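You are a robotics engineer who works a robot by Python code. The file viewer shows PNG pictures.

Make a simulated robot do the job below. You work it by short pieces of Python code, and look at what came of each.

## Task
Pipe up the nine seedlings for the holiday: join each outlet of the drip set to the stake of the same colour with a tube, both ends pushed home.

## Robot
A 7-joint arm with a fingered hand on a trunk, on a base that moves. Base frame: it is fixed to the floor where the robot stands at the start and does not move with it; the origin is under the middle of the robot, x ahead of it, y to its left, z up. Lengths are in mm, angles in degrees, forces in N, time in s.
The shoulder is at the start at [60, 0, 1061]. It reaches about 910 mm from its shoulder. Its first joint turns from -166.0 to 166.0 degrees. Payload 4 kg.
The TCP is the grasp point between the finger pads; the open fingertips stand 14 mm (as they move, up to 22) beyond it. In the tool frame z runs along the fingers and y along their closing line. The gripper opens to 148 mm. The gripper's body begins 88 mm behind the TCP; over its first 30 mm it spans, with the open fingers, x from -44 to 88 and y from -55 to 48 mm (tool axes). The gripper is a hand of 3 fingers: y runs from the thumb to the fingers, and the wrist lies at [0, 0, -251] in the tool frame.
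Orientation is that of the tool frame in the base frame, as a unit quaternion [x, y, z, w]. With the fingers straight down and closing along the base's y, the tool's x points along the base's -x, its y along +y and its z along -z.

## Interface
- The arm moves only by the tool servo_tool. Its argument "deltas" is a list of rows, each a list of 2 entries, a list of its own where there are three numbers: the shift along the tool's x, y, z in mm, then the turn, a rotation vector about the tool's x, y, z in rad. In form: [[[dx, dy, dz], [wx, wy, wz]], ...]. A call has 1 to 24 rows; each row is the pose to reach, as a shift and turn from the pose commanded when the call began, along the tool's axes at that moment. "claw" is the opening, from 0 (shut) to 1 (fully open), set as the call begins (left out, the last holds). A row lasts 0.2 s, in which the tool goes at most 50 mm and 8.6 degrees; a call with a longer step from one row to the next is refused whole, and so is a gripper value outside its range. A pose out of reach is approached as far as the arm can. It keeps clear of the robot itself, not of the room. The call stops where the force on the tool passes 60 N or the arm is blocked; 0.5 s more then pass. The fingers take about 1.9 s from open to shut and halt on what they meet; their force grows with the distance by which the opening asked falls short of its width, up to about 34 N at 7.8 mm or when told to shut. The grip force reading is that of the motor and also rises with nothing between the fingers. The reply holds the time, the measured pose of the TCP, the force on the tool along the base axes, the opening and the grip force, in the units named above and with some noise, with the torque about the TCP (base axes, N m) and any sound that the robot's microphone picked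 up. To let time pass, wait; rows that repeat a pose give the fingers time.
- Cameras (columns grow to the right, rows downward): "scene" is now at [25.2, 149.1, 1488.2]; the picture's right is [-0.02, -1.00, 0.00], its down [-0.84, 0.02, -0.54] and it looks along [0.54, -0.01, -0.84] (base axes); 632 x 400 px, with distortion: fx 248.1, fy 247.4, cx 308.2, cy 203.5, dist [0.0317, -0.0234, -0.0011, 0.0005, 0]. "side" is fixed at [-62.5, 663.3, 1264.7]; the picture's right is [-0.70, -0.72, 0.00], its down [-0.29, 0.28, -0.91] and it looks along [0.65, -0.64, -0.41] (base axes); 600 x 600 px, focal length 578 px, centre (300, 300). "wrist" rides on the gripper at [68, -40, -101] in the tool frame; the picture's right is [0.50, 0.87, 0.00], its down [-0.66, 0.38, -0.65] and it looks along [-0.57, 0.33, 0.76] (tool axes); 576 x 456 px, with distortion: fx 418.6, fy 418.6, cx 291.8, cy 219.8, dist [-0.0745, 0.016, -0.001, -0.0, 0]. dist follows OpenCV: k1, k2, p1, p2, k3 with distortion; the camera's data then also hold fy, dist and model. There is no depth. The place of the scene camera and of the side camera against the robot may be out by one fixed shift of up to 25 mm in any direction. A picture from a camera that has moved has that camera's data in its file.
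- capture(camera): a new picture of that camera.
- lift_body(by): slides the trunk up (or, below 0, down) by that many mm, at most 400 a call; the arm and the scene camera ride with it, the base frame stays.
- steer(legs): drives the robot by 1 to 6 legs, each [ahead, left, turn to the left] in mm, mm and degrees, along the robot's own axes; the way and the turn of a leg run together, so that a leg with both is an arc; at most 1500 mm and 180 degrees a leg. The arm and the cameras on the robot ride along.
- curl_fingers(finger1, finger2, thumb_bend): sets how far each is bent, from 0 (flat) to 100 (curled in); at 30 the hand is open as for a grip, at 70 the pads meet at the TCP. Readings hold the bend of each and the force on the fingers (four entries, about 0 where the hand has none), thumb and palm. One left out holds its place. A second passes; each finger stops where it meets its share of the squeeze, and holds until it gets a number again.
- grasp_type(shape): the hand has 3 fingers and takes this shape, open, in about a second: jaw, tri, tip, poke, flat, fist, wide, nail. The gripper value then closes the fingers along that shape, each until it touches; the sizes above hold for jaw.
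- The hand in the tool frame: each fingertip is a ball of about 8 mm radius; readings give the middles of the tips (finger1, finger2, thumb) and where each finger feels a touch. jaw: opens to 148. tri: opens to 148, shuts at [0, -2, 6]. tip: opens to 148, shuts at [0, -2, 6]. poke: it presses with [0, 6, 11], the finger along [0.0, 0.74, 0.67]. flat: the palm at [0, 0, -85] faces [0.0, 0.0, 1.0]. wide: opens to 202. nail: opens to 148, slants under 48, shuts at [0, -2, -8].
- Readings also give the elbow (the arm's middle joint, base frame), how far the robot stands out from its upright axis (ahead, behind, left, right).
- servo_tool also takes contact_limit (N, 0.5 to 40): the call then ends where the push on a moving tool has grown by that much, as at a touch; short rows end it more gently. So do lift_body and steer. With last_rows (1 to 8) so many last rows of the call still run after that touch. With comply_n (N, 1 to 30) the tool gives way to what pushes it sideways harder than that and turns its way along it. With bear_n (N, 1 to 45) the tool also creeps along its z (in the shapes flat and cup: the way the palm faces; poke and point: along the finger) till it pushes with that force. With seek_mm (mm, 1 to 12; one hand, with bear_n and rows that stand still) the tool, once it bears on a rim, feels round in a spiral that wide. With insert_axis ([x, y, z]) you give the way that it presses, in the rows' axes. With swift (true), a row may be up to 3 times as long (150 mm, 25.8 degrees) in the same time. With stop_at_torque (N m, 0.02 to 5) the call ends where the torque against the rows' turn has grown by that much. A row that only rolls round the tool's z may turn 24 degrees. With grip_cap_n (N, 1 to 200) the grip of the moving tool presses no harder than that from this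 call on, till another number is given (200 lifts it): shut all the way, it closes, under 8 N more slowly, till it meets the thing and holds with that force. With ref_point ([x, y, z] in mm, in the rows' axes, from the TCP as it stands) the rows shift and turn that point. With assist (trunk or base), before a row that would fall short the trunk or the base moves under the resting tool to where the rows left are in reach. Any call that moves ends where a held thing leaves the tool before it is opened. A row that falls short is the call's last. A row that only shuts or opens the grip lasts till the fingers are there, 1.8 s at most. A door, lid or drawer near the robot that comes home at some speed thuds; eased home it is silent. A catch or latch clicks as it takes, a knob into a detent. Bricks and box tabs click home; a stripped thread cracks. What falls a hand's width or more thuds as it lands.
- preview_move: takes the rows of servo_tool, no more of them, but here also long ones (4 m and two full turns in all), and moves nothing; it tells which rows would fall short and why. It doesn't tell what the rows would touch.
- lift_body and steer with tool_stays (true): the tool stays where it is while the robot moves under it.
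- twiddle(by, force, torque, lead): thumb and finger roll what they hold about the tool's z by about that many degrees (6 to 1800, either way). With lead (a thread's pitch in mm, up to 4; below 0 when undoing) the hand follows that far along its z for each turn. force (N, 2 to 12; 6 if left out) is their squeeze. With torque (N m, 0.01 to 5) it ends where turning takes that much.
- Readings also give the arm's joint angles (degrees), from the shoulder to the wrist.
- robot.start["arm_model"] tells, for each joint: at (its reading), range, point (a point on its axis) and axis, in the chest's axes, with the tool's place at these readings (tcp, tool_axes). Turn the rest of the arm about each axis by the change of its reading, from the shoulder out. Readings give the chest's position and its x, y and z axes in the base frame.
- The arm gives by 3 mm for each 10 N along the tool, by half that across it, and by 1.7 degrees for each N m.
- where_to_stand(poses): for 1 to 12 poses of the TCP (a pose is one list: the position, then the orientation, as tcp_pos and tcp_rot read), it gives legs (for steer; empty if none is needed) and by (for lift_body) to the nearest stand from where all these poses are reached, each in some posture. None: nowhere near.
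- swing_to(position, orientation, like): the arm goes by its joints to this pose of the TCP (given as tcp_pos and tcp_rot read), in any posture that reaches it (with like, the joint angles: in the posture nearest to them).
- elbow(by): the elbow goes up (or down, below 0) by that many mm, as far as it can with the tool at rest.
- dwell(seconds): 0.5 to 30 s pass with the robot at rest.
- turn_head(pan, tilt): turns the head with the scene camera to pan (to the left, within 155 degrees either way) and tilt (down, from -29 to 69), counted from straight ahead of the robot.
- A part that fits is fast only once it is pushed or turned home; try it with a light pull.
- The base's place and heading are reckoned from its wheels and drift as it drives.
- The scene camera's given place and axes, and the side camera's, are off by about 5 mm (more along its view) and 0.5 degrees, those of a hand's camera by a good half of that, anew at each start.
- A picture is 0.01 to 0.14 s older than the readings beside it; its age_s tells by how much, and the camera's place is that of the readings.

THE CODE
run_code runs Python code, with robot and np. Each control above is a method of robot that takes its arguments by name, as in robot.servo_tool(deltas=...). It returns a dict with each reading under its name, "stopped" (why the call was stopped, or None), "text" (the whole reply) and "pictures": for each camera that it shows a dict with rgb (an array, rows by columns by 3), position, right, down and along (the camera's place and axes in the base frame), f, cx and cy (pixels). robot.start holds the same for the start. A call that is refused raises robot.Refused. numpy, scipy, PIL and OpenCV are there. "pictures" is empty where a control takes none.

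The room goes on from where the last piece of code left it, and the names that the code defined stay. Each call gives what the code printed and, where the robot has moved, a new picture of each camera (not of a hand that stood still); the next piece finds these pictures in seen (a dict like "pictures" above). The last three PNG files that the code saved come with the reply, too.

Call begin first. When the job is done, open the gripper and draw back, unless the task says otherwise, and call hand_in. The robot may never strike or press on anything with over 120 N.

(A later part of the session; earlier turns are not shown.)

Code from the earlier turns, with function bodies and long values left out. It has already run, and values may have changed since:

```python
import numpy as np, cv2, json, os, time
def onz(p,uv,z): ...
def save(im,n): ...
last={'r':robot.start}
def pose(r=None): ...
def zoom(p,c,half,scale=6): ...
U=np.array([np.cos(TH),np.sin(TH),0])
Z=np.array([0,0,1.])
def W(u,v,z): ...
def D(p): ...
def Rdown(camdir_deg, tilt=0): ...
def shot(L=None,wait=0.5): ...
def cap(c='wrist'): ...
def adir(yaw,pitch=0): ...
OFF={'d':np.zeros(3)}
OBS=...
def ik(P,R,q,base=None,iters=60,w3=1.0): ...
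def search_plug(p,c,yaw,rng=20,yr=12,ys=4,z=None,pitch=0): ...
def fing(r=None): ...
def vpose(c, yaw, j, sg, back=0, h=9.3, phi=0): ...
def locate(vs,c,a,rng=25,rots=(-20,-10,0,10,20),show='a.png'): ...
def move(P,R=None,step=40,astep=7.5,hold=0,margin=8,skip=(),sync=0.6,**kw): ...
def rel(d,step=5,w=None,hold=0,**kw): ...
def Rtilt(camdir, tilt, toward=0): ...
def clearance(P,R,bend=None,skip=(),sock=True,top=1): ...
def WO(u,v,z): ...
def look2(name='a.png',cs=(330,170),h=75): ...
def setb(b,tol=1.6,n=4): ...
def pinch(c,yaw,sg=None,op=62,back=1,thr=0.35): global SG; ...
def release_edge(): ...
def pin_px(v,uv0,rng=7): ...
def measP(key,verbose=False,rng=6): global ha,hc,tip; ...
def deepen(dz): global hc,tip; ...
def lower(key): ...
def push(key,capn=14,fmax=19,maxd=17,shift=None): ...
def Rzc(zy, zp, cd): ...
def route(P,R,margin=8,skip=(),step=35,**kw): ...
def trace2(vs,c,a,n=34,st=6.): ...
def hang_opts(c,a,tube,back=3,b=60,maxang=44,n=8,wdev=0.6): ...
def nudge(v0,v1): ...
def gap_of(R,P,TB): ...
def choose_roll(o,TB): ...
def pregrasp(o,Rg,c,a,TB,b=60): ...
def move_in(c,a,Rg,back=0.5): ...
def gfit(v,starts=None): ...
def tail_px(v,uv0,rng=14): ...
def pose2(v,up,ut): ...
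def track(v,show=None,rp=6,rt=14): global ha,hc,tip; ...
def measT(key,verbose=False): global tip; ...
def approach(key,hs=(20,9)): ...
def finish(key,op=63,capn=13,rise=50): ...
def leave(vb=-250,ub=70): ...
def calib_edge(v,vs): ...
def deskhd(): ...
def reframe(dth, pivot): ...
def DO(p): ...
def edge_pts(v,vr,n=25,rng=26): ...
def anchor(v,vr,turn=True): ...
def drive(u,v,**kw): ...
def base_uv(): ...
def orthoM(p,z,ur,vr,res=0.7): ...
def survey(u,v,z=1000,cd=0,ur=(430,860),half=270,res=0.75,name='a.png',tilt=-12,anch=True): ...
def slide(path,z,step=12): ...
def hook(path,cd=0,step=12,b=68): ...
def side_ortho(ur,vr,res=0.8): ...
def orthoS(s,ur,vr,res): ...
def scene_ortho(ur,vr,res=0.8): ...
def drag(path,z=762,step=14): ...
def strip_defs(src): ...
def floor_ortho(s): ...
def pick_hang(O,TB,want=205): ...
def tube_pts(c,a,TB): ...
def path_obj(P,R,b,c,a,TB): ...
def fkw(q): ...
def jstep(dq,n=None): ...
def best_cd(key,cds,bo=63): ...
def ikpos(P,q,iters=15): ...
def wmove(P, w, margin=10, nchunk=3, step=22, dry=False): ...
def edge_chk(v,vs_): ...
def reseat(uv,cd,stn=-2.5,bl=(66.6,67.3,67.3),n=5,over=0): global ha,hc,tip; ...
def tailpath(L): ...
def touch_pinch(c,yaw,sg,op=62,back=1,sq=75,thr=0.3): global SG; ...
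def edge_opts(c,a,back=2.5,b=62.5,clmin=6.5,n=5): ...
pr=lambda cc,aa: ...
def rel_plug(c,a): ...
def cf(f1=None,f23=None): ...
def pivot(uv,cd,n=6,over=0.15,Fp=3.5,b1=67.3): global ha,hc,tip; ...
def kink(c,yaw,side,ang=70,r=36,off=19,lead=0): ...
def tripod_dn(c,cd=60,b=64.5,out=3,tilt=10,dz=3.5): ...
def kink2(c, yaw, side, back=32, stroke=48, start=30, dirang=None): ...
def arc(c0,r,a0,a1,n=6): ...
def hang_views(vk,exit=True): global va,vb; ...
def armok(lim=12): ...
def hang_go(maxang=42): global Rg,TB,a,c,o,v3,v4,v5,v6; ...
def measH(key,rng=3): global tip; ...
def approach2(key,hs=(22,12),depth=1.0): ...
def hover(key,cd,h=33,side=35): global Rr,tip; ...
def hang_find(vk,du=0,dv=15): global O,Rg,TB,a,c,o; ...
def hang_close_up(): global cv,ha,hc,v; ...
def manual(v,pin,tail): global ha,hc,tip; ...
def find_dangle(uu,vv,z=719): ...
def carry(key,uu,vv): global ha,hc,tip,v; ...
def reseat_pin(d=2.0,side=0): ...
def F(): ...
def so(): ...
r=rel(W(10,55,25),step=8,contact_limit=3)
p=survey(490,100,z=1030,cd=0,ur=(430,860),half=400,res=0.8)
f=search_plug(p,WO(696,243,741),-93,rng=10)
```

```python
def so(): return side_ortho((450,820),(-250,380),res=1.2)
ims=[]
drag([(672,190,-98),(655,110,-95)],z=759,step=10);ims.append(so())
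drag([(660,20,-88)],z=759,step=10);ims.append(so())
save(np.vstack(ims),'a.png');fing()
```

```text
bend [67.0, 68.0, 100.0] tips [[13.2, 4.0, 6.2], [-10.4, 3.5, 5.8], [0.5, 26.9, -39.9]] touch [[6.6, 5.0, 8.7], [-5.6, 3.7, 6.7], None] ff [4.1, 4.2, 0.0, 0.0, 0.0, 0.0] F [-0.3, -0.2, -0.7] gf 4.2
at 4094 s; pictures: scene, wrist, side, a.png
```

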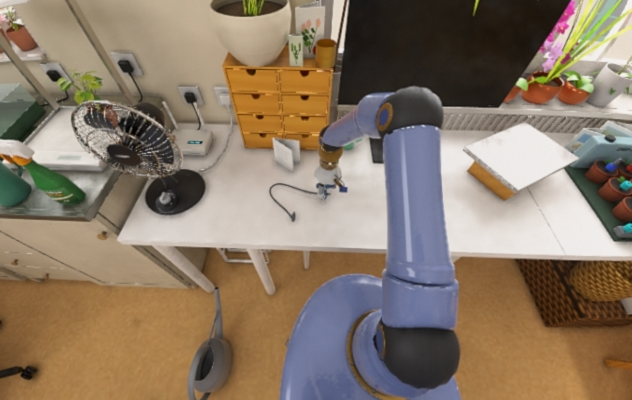

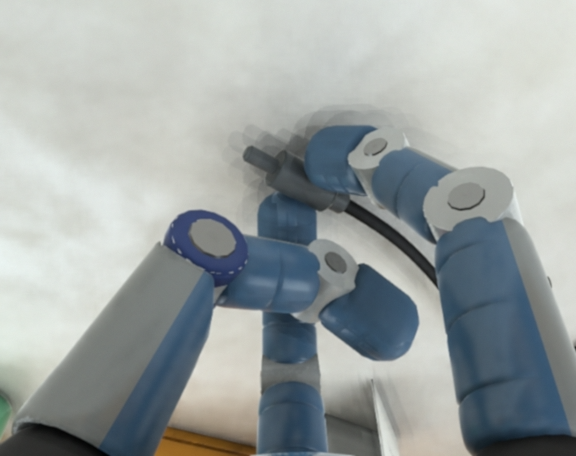

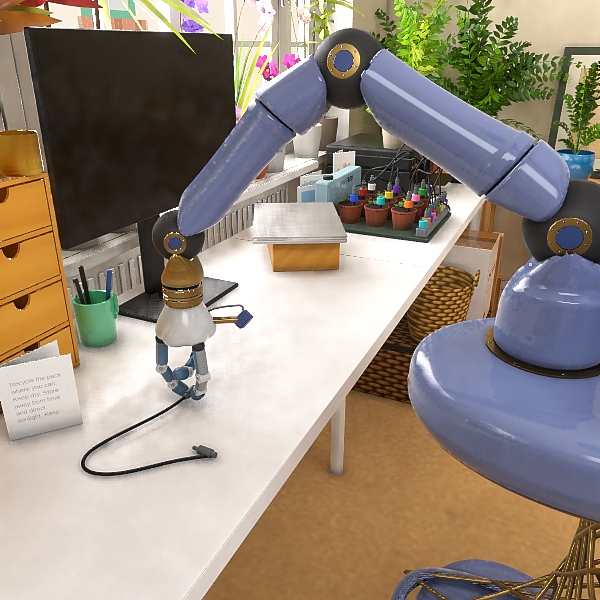

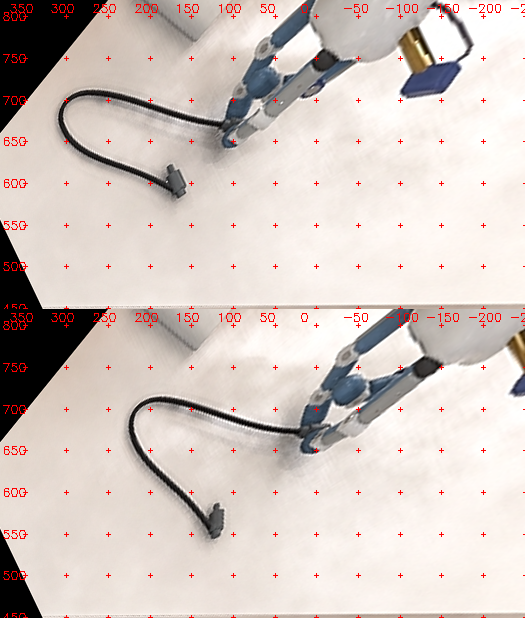

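```python
def so(): return side_ortho((450,820),(-200,300),res=1.0)
ims=[]
drag([(665,-30,-88)],z=759,step=8);ims.append(so())
drag([(670,-80,-88)],z=759,step=8);ims.append(so())
save(np.hstack(ims),'a.png');fing()
```

```text
bend [67.0, 68.0, 100.0] tips [[13.2, 4.0, 6.2], [-10.4, 3.5, 5.8], [0.5, 26.9, -39.9]] touch [[6.5, 4.7, 7.5], [-5.1, 4.3, 7.0], None] ff [4.2, 4.2, 0.1, 0.0, 0.0, 0.1] F [-0.5, -0.2, 0.6] gf 4.6
at 4099 s; pictures: scene, wrist, side, a.png
```

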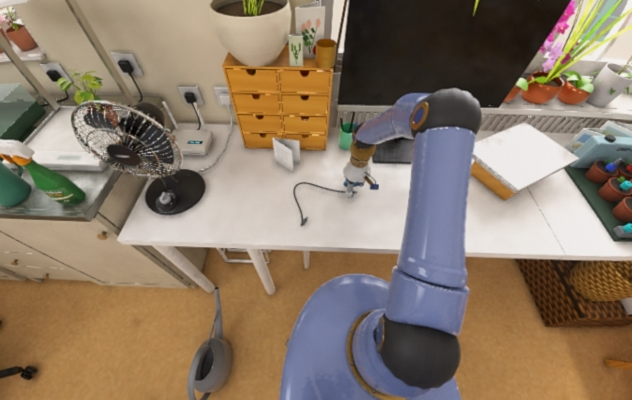

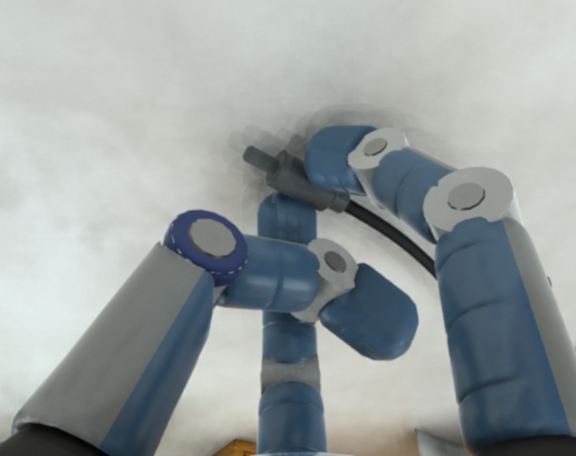

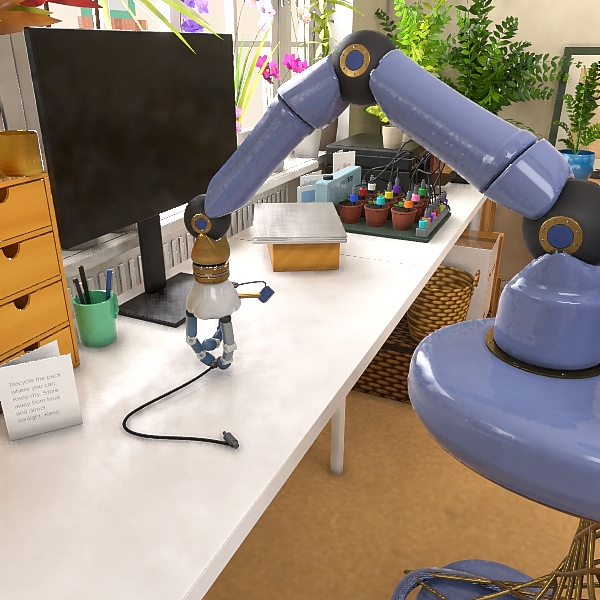

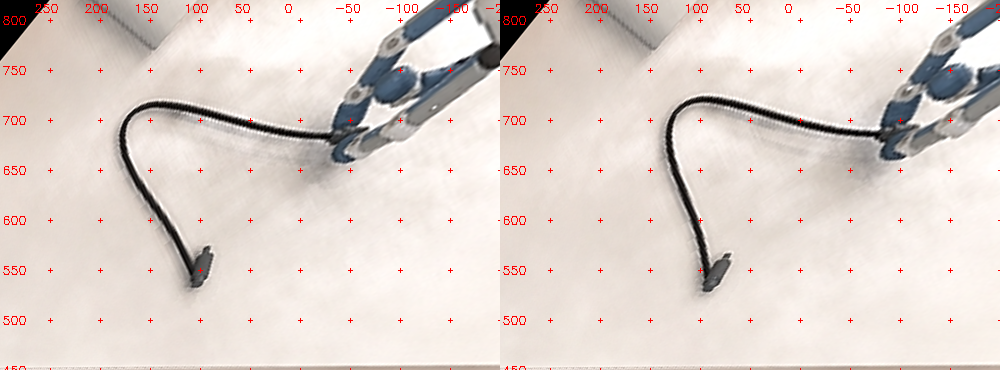

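```python
ims=[]
drag([(695,-95,-85)],z=759,step=5);ims.append(so())
drag([(720,-110,-80)],z=759,step=5);ims.append(so())
save(np.hstack(ims),'a.png');fing()
```

```text
bend [67.0, 68.0, 100.0] tips [[13.2, 4.0, 6.2], [-10.4, 3.5, 5.8], [0.5, 26.9, -39.9]] touch [[7.1, 4.9, 8.5], [-5.4, 4.6, 7.2], None] ff [4.0, 4.0, 0.1, 0.0, 0.1, 0.0] F [-0.2, 0.1, -0.8] gf 4.0
at 4104 s; pictures: scene, wrist, side, a.png
```

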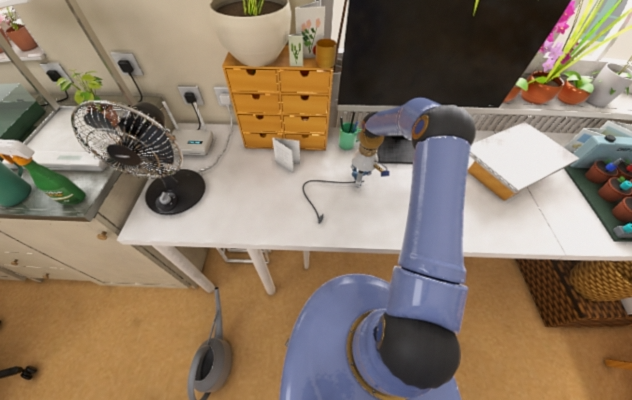

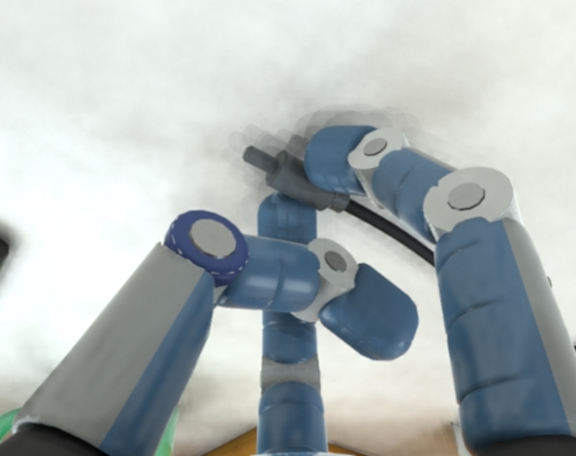

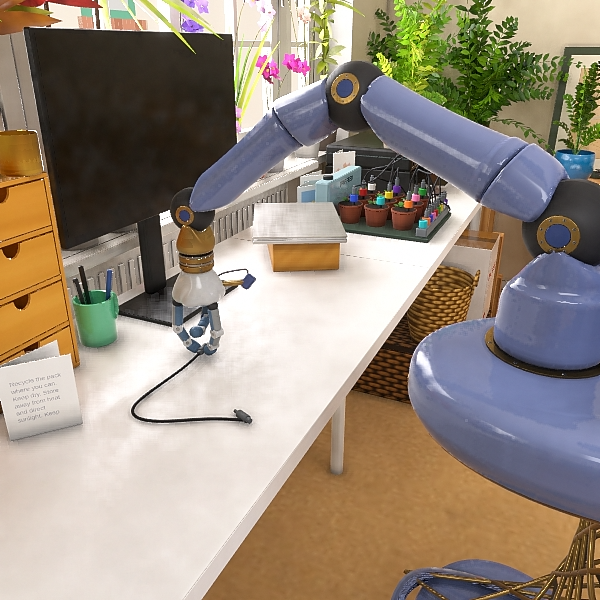

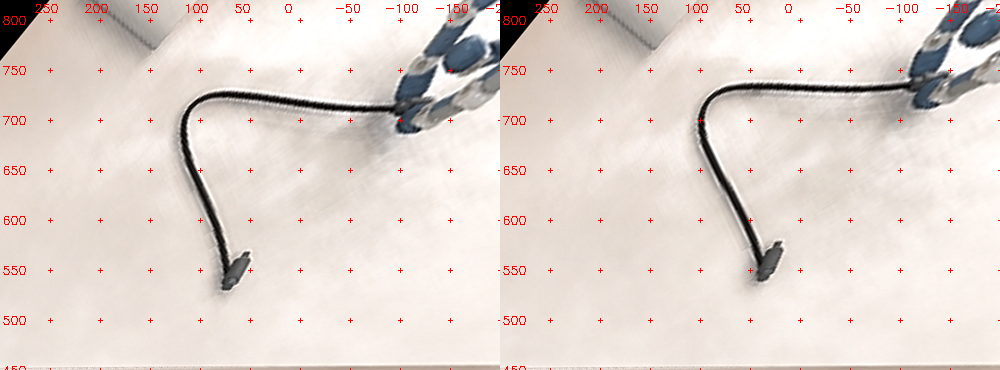

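```python
ims=[]
drag([(670,-75,-92)],z=759,step=6);ims.append(so())
drag([(625,-35,-108)],z=759,step=6);ims.append(so())
save(np.hstack(ims),'a.png');fing()
```

```text
bend [67.0, 68.0, 100.0] tips [[13.2, 4.0, 6.2], [-10.4, 3.5, 5.8], [0.5, 26.9, -39.9]] touch [[7.1, 5.9, 7.2], [-5.2, 3.6, 7.7], None] ff [4.0, 3.9, 0.0, 0.0, 0.1, 0.0] F [0.7, -0.7, -0.6] gf 3.9
at 4113 s; pictures: scene, wrist, side, a.png
```

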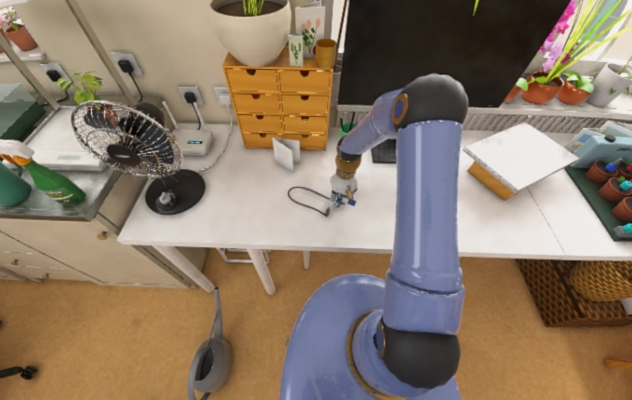

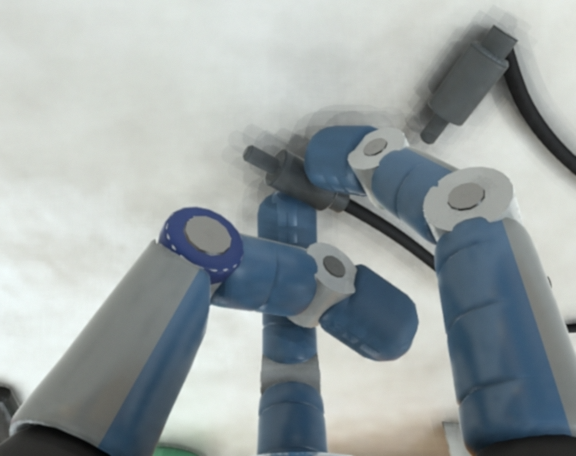

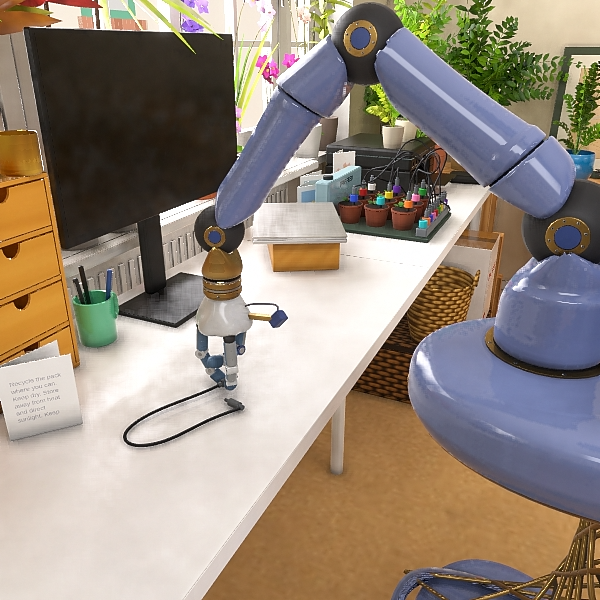

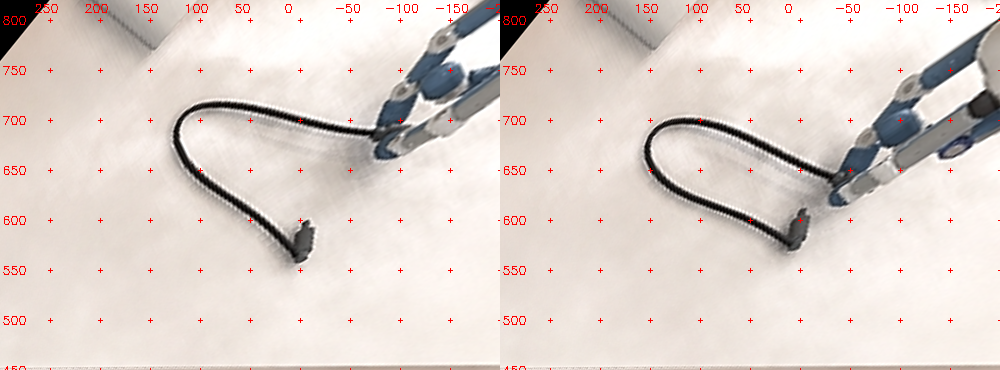

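```python
drag([(648,-42,-100)],z=759,step=6)
release_edge()
setb([30,30,30])
p=survey(490,20,z=930,cd=0,ur=(450,760),half=200,res=0.45,anch=False)
```

```text
at 4129 s; pictures: scene, wrist, side, a.png
```

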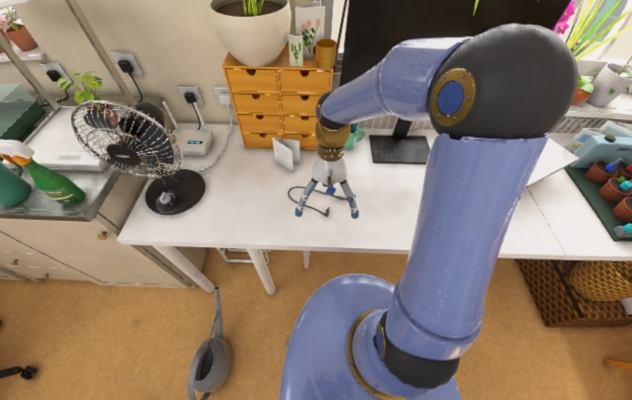

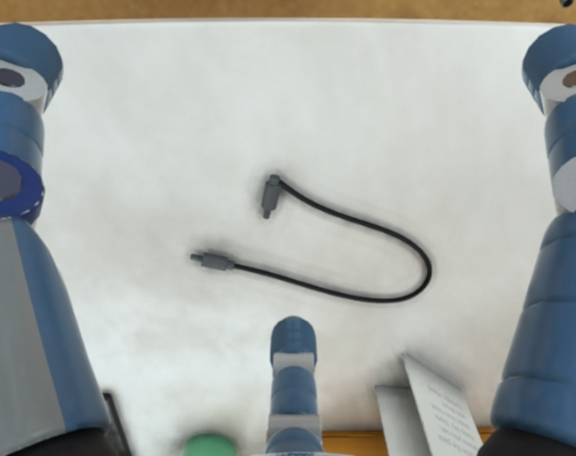

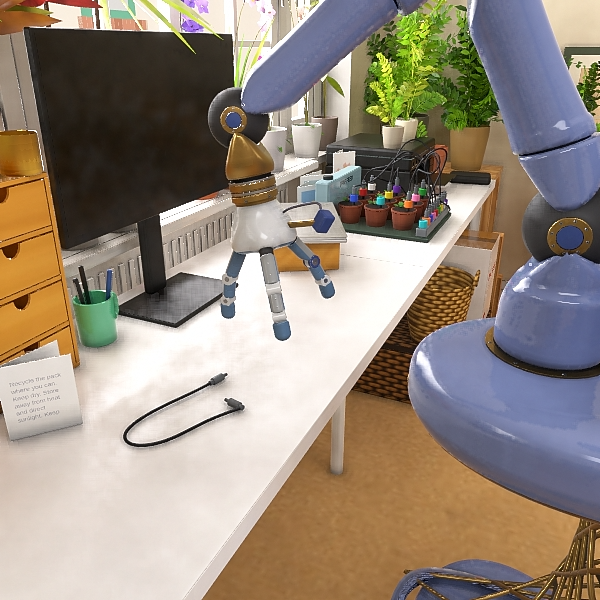

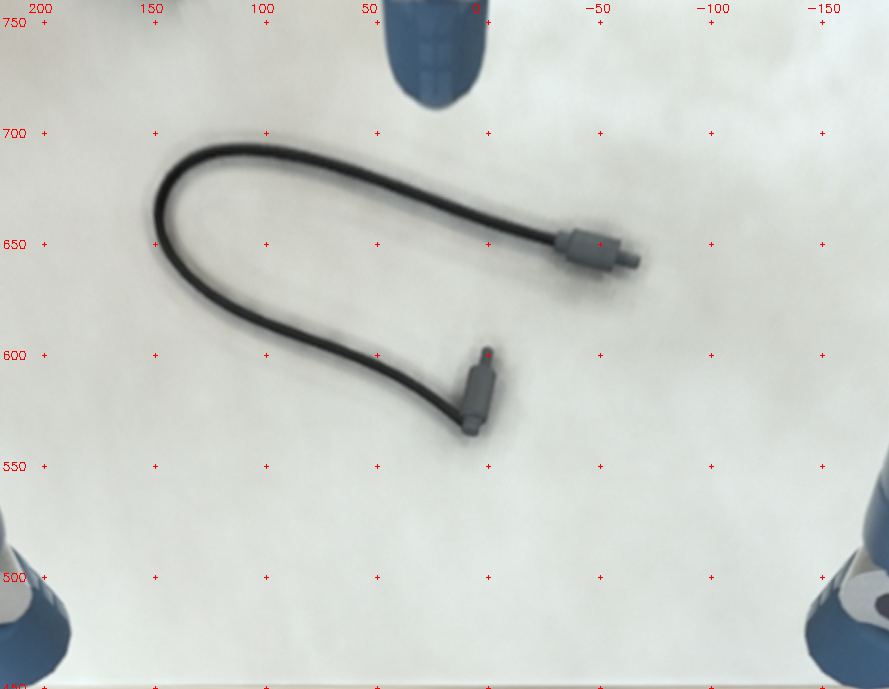

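```python
hook([(616,27),(610,15),(601,-1)],cd=-20,step=4)
setb([30,30,30])
p=survey(490,20,z=930,cd=0,ur=(450,760),half=200,res=0.45,anch=False)
```

```text
touch z 750.6
at 4147 s; pictures: scene, wrist, side, a.png
```

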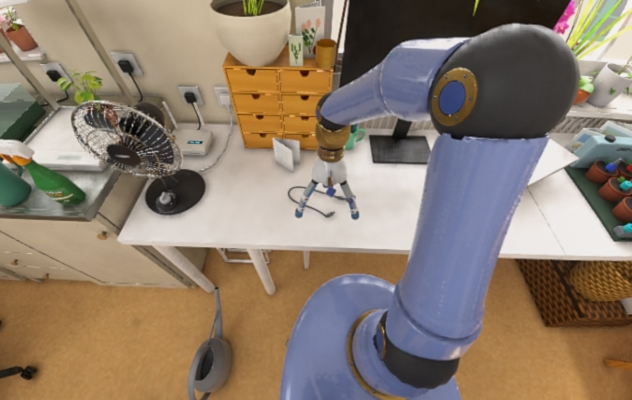

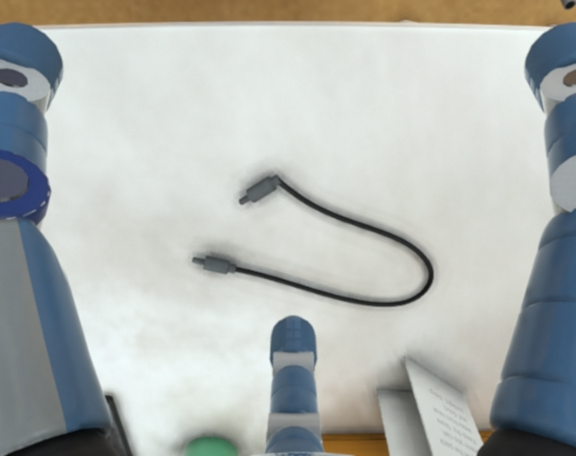

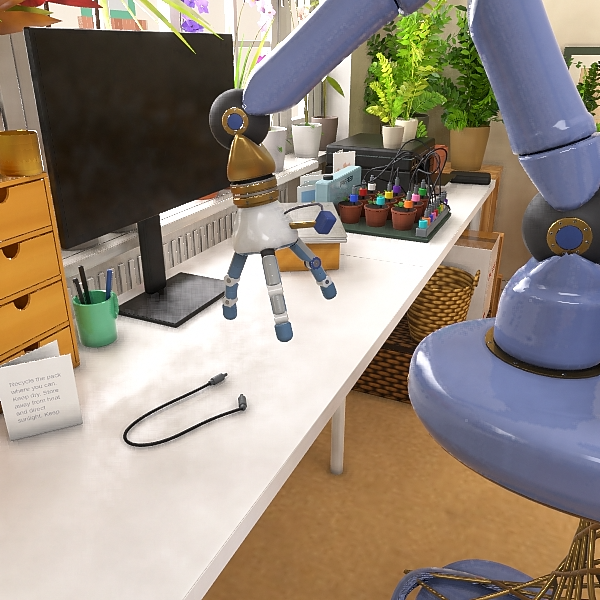

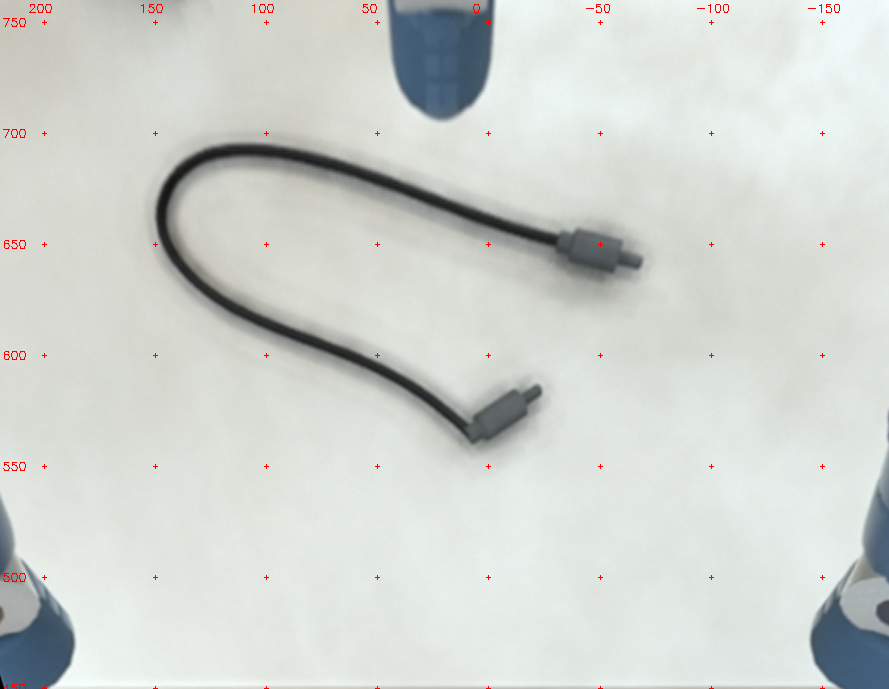

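```python
f=search_plug(p,WO(573,-6,741),-57,rng=8);print(DO(f[0]),np.round(f[1:],2))
res_=pinch(f[0],f[1],1,op=63,back=0)
def so(): return side_ortho((400,800),(-200,300),res=1.0)
ims=[]
drag(tailpath([(520,25,-60),(470,55,-70)]),z=759,step=8);ims.append(so());v1=zoom(cap(),(300,200),140,1.5)
save(np.hstack(ims),'b.png');fing()
```

```text
[571.89  -4.65 741.  ] [-56.62   0.     0.82]
plug [651.2   16.55 741.  ] [-56.28   0.     0.56] shift [-0.02  0.2   0.  ]
touch dz -0.8
  bend [70.0, 65.0, 100.0] tips [[8.0, 2.2, 5.6], [-16.6, 6.9, 7.5], [0.3, 27.6, -40.6]] touch [[1.6, 3.7, 7.2], [-10.0, 5.5, 6.9], None] ff [3.7, 3.9, 0.1, 0.0, 0.1, 0.0] F [-0.1, -0.1, -1.1] gf 3.6
  bend [70.0, 65.0, 100.0] tips [[8.0, 2.2, 5.6], [-16.6, 6.9, 7.5], [0.3, 27.6, -40.6]] touch [[1.9, 2.8, 7.4], [-10.6, 5.0, 7.1], None] ff [3.5, 3.6, 0.0, 0.0, 0.0, 0.0] F [-0.7, 0.4, 0.0] gf 4.0
at 4172 s; pictures: scene, wrist, side, a.png, b.png
```

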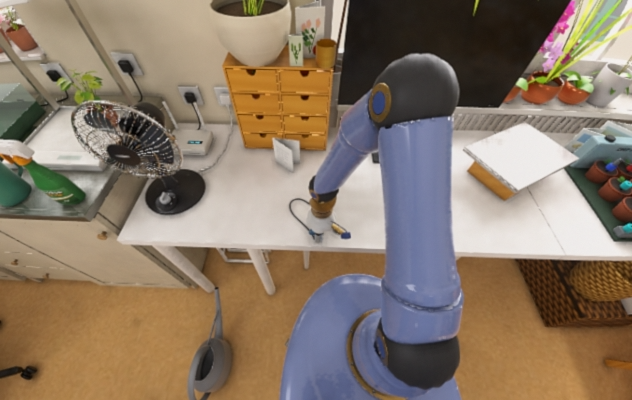

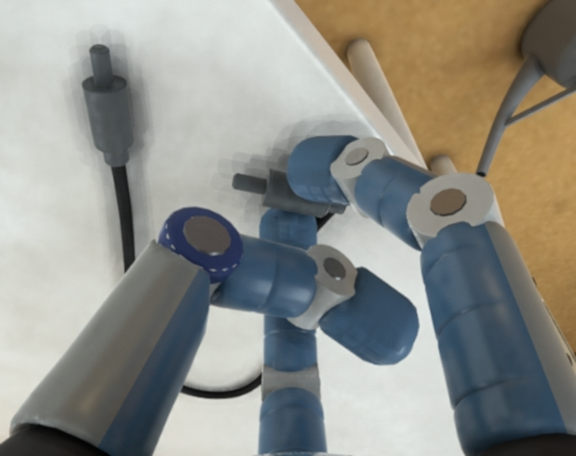

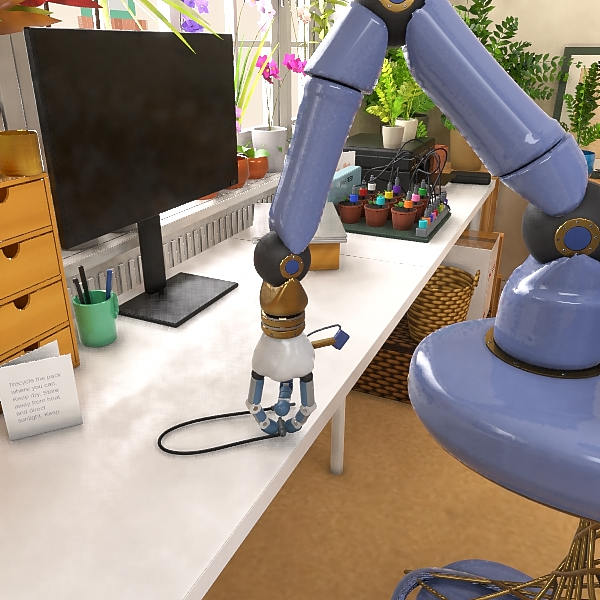

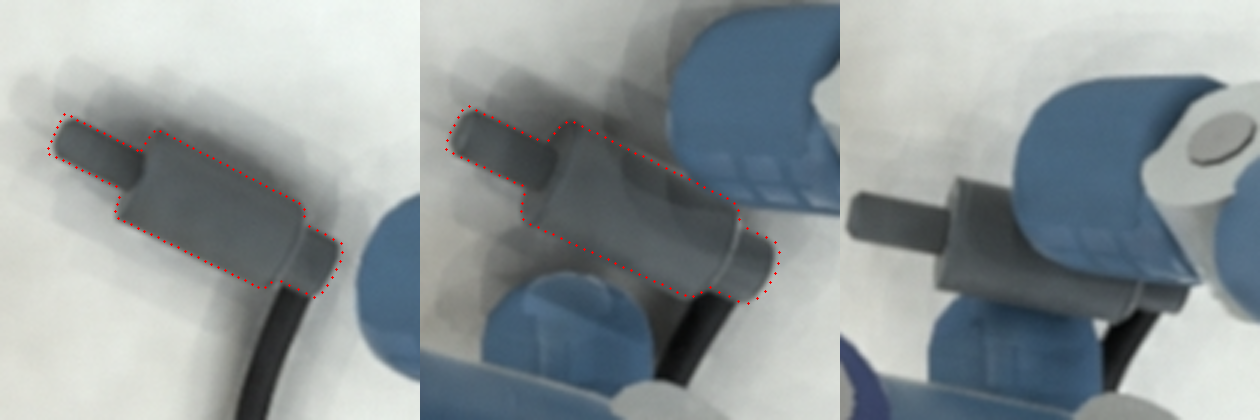

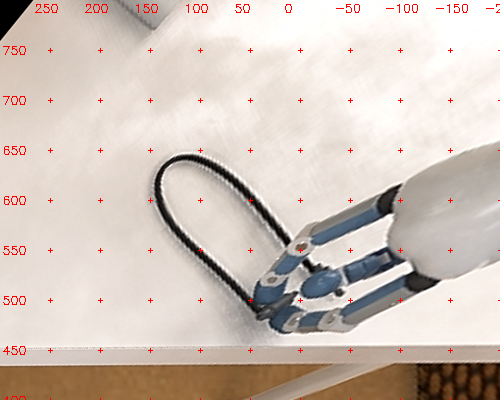

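```python
print(last['r']['joint angles'])
am=robot.start['arm_model'];print([j['range'] for j in (am['joints'] if isinstance(am,dict) and 'joints' in am else am)] if True else 0)
for (u_,v_,y_) in tailpath([(480,-10,-55),(510,-100,-40),(570,-200,-30),(620,-280,-30)]):
    P,R=vpose(WO(u_,v_,741),y_,2,1,1);P[2]=759;q_,e_=ik(P,R,last['r']['joint angles'],iters=40);print(np.round(q_),round(e_,1),clearance(P,R,skip=['desk']))
```

```text
[-7.7, 36.9, 14.4, 127.5, -27.4, 18.5, -62.8]
Traceback (most recent call last):
  File "code450", line 2, in <module>
    am=robot.start['arm_model'];print([j['range'] for j in (am['joints'] if isinstance(am,dict) and 'joints' in am else am)] if True else 0)
                                       ~^^^^^^^^^
TypeError: string indices must be integers, not 'str'
at 4172 s; pictures: none, as the robot has not moved
```

```python
print(am.get('range'))
for (u_,v_,y_) in tailpath([(480,-10,-55),(510,-100,-40),(570,-200,-30),(620,-280,-30)]):
    P,R=vpose(WO(u_,v_,741),y_,2,1,1);P[2]=759;q_,e_=ik(P,R,last['r']['joint angles'],iters=40);print(np.round(q_),round(e_,1),clearance(P,R,skip=['desk']))
```

```text
[[-164.0, 164.0], [-84.0, 118.0], [-147.0, 147.0], [2.0, 147.0], [-164.0, 164.0], [-115.0, 115.0], [-172.0, 172.0]]
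[  2.  36.  14. 128. -28.  18. -88.] 0.0 (240.6, 'card', 'palm')
[  22.   40.   21.  123.  -36.   24. -110.] 0.0 (257.0, 'card', 'palm')
[  40.   49.   31.  106.  -41.   37. -132.] 0.0 (212.1, 'monbase', 'f2_0')
[  46.   59.   35.   87.  -42.   48. -143.] 0.0 (160.5, 'laptop', 'cam')
at 4172 s; pictures: none, as the robot has not moved
```

```python
def so(): return side_ortho((420,780),(-350,200),res=1.2)
ims=[];vs=[]
for pt in [(482,5,-62),(500,-60,-50)]:
    drag(tailpath([pt]),z=762,step=8);ims.append(so());vs.append(cap()['rgb'])
save(np.hstack(ims),'a.png');save(np.hstack(vs),'b.png');fing()
```

```text
bend [70.0, 65.0, 100.0] tips [[8.0, 2.2, 5.6], [-16.6, 6.9, 7.5], [0.3, 27.6, -40.6]] touch [[2.4, 2.1, 6.1], [-10.7, 5.1, 7.8], None] ff [3.7, 3.6, 0.0, 0.0, 0.0, 0.0] F [-0.3, 0.8, 0.6] gf 3.6
at 4177 s; pictures: scene, wrist, side, a.png, b.png
```

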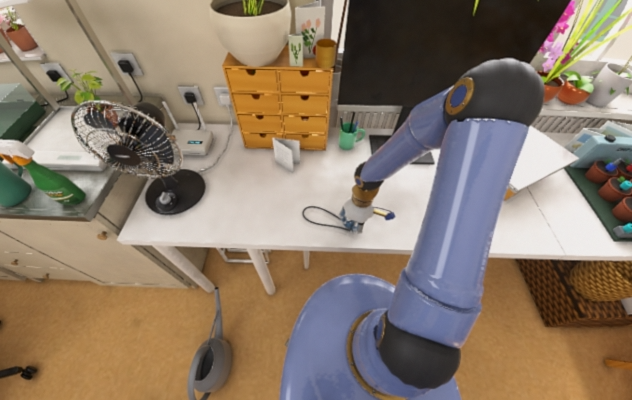

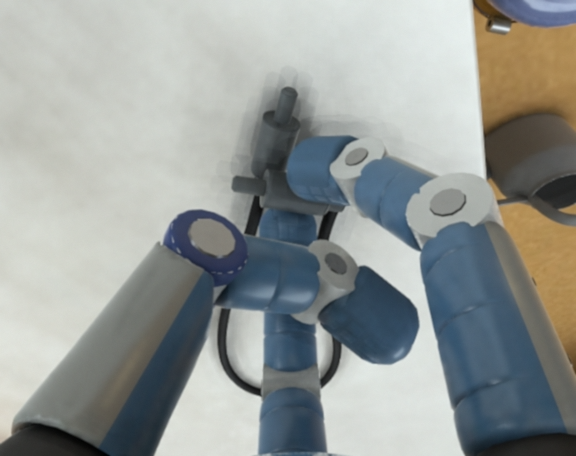

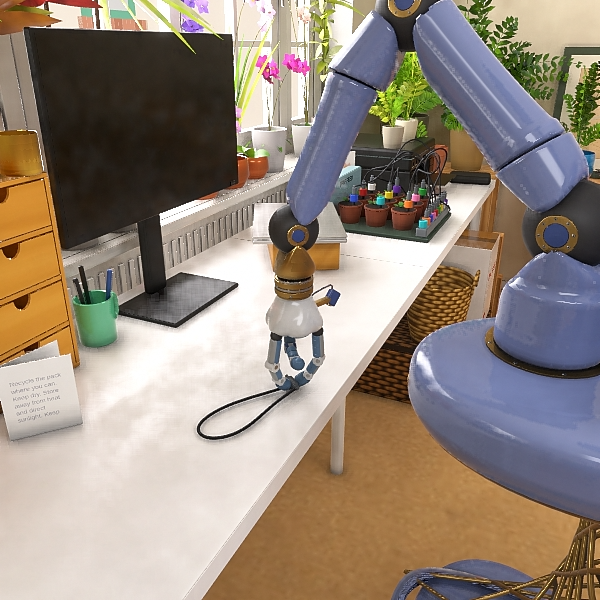

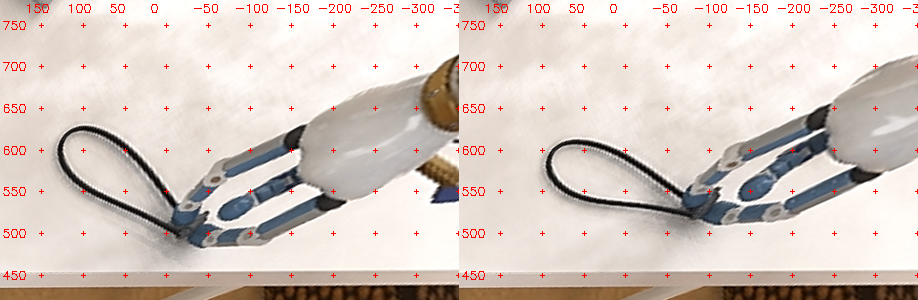

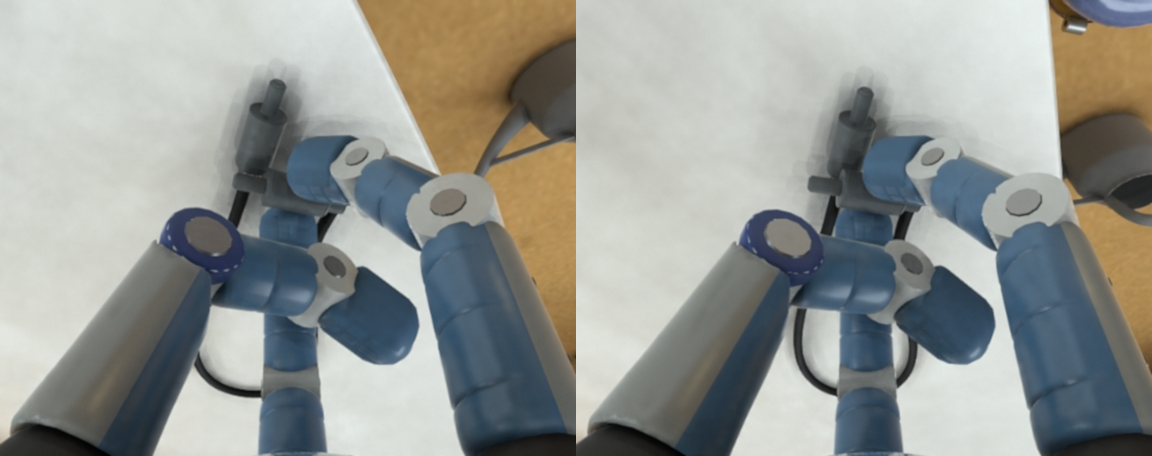

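```python
ims=[];vs=[]
def so(): return side_ortho((400,700),(-250,200),res=1.0)
for pt in [(465,-38,-56),(432,-18,-62)]:
    drag(tailpath([pt]),z=760,step=6);ims.append(so());vs.append(cap()['rgb'])
save(np.hstack(ims),'a.png');save(np.hstack(vs),'b.png');fing()
```

```text
bend [70.0, 65.0, 100.0] tips [[8.0, 2.2, 5.6], [-16.6, 6.9, 7.5], [0.3, 27.6, -40.6]] touch [[2.2, 3.1, 7.1], [-9.8, 5.1, 7.7], None] ff [3.3, 3.3, 0.0, 0.0, 0.0, 0.0] F [0.0, 0.9, 0.0] gf 3.4
at 4180 s; pictures: scene, wrist, side, a.png, b.png
```

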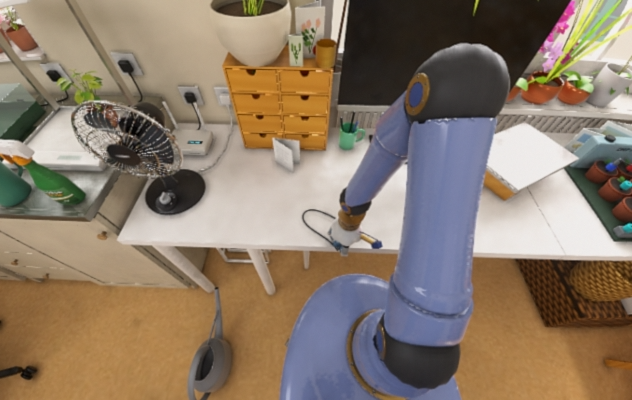

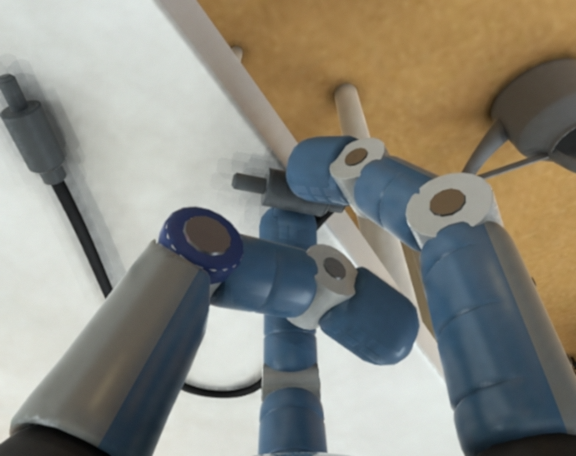

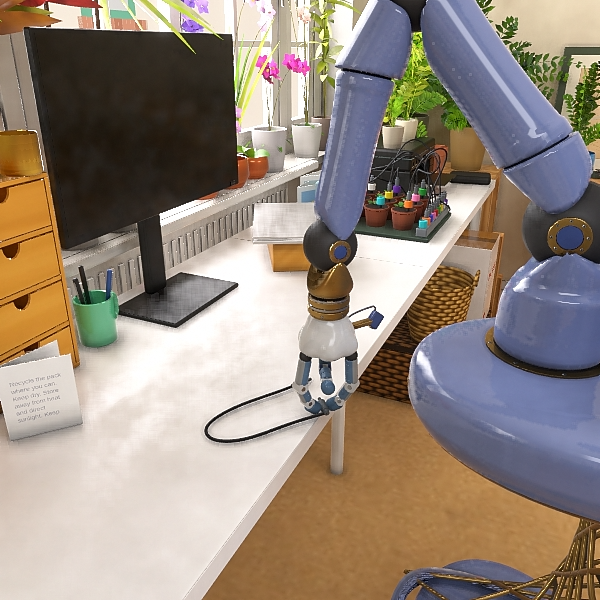

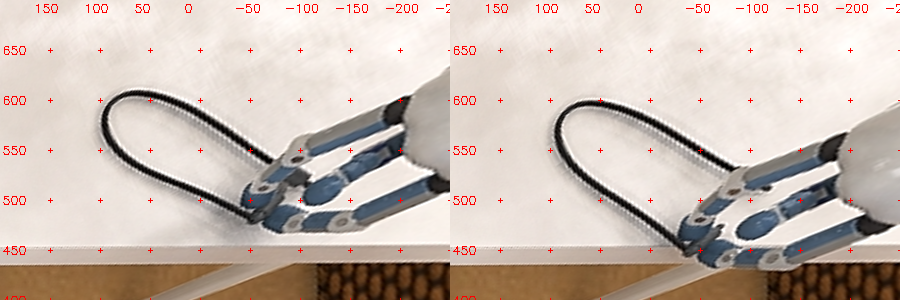

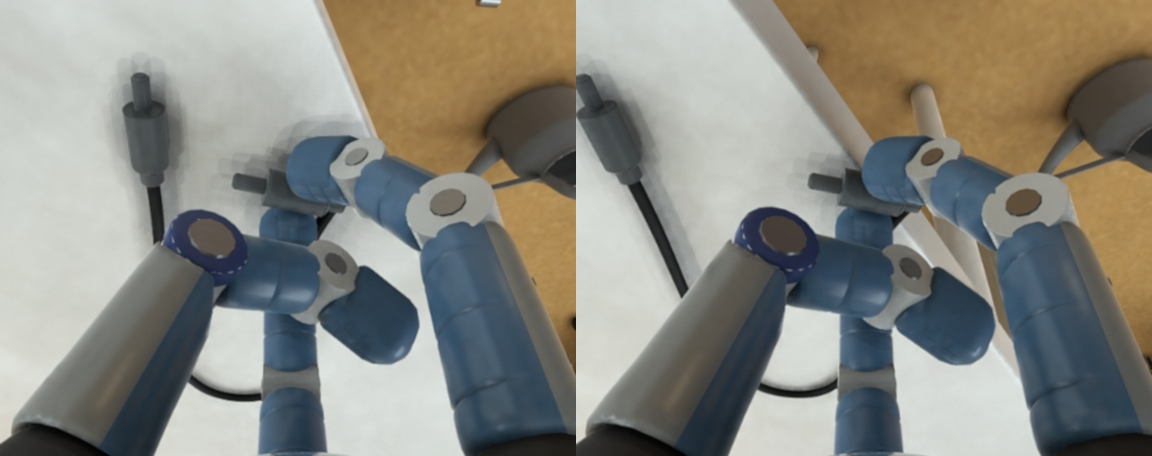

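```python
ims=[]
drag(tailpath([(413,4,-78)]),z=759,step=5);ims.append(so())
v=shot();save(orthoM(v,745,(390,620),(-130,150),res=0.4),'b.png')
save(np.hstack(ims),'a.png');fing()
```

```text
bend [71.0, 65.0, 100.0] tips [[7.4, 1.7, 5.1], [-16.6, 6.9, 7.5], [0.3, 27.6, -40.6]] touch [[2.3, 3.5, 7.1], [-9.6, 4.9, 9.4], None] ff [3.2, 3.1, 0.0, 0.0, 0.0, 0.1] F [-0.3, 0.1, 0.3] gf 3.3
at 4183 s; pictures: scene, wrist, side, b.png, a.png
```

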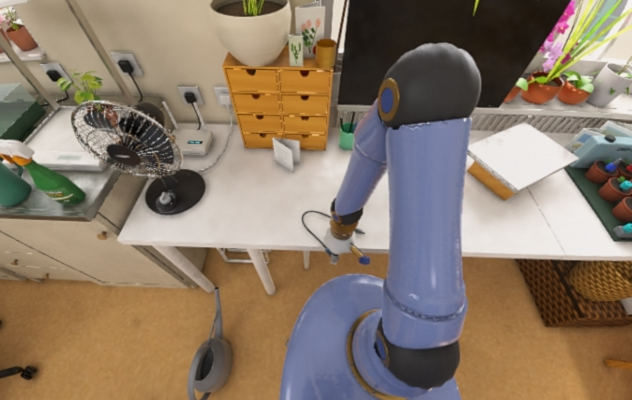

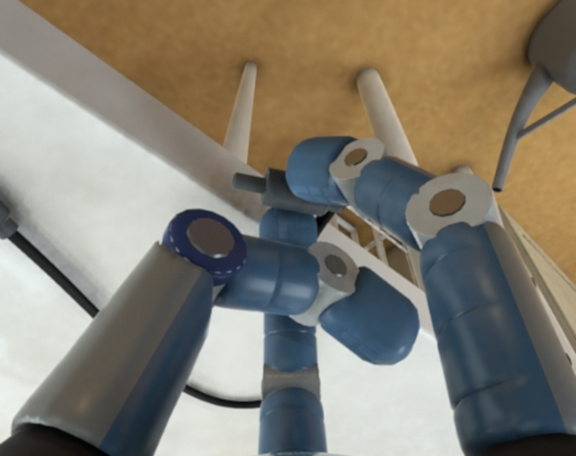

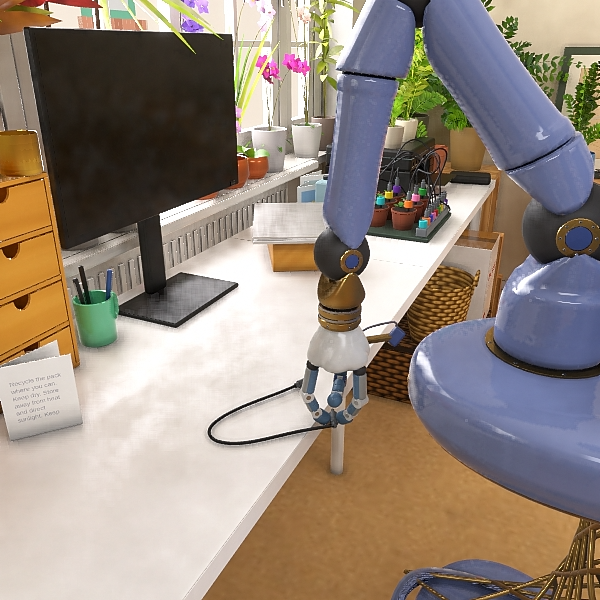

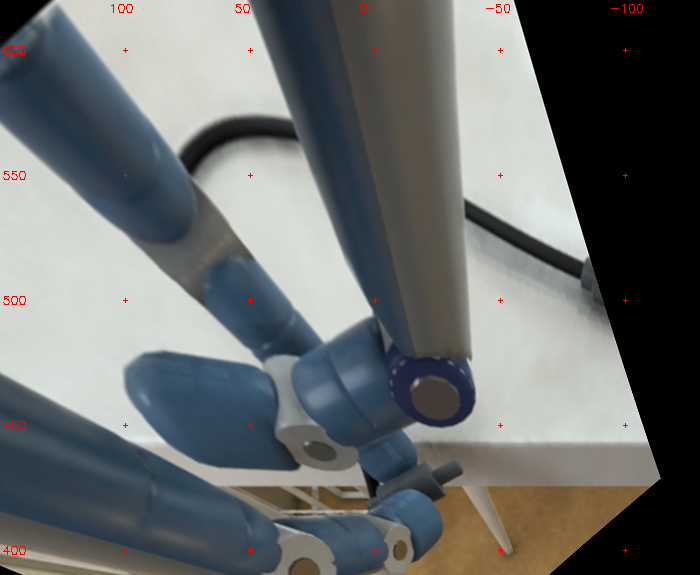

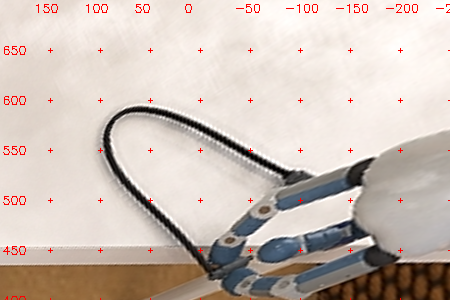

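```python
release_edge();v0=shot(wait=0.5);save(so(),'a.png')
```

```text
at 4193 s; pictures: scene, wrist, side, a.png
```

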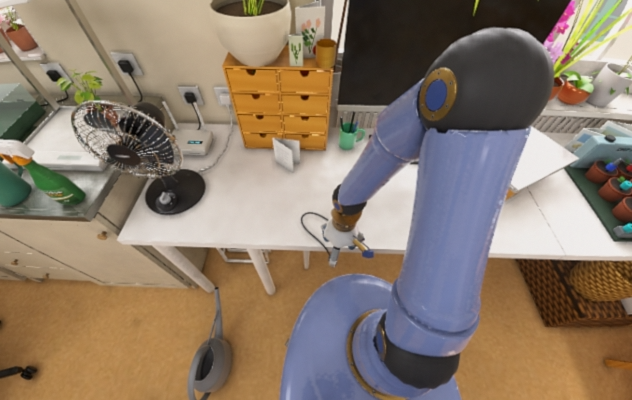

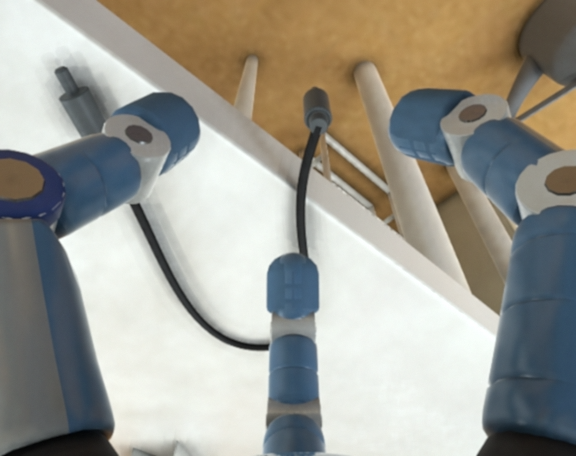

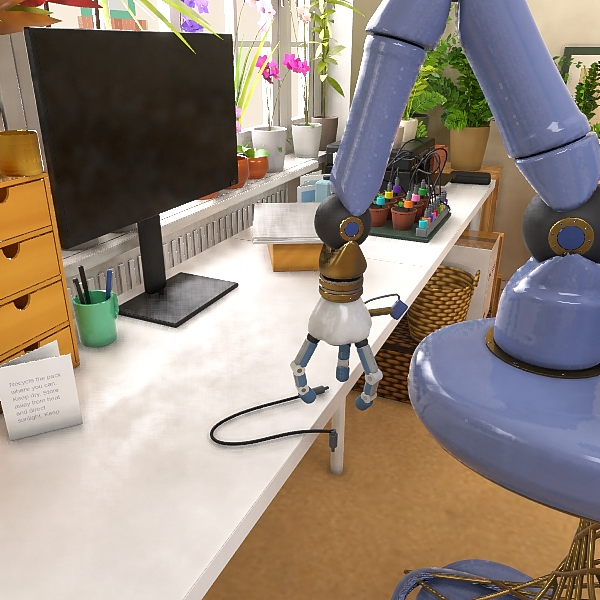

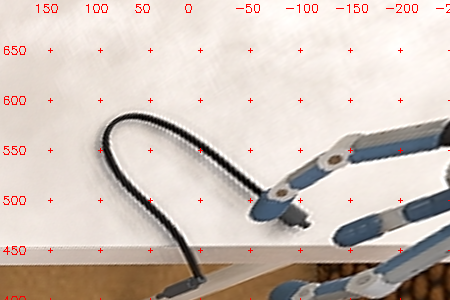

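```python
pd=DO(onz(v0,(317,103),714));print(pd)
rel(Z*45,step=15)
drive(5,-115,tool_stays=True);print(base_uv())
uu,vv=pd[0],pd[1]
move(WO(400,vv-5,850),Rtilt(0,-10));v1=shot();anchor(v1,(vv-125,vv+125),turn=False)
move(WO(uu-30,vv-10,792),Rtilt(45,-5));va=shot()
move(WO(uu-42,vv-15,768),Rtilt(20,8));vb=shot()
c,a,s=locate([v1,va,vb],WO(uu,vv,714),-Z,rng=20,rots=(-10,0,10));print(DO(c),a)
```

```text
[416.1   -5.58 714.  ]
base [ 85.44 -89.11] 14.7 None
[   6.1  -110.11]
edge du 0.6 dth -0.02 inl 8 11
locate [0.94, 0.94, 0.77] [array([0.3, 0.2]), array([ 0.4, -0.4]), array([-0.5,  0.1])] -> [498.54  14.79 719.23] [ 31.6 -88.1] 0.72
[418.65  -6.21 719.23] [ 0.02  0.02 -1.  ]
at 4203 s; pictures: scene, wrist, side, a.png
```

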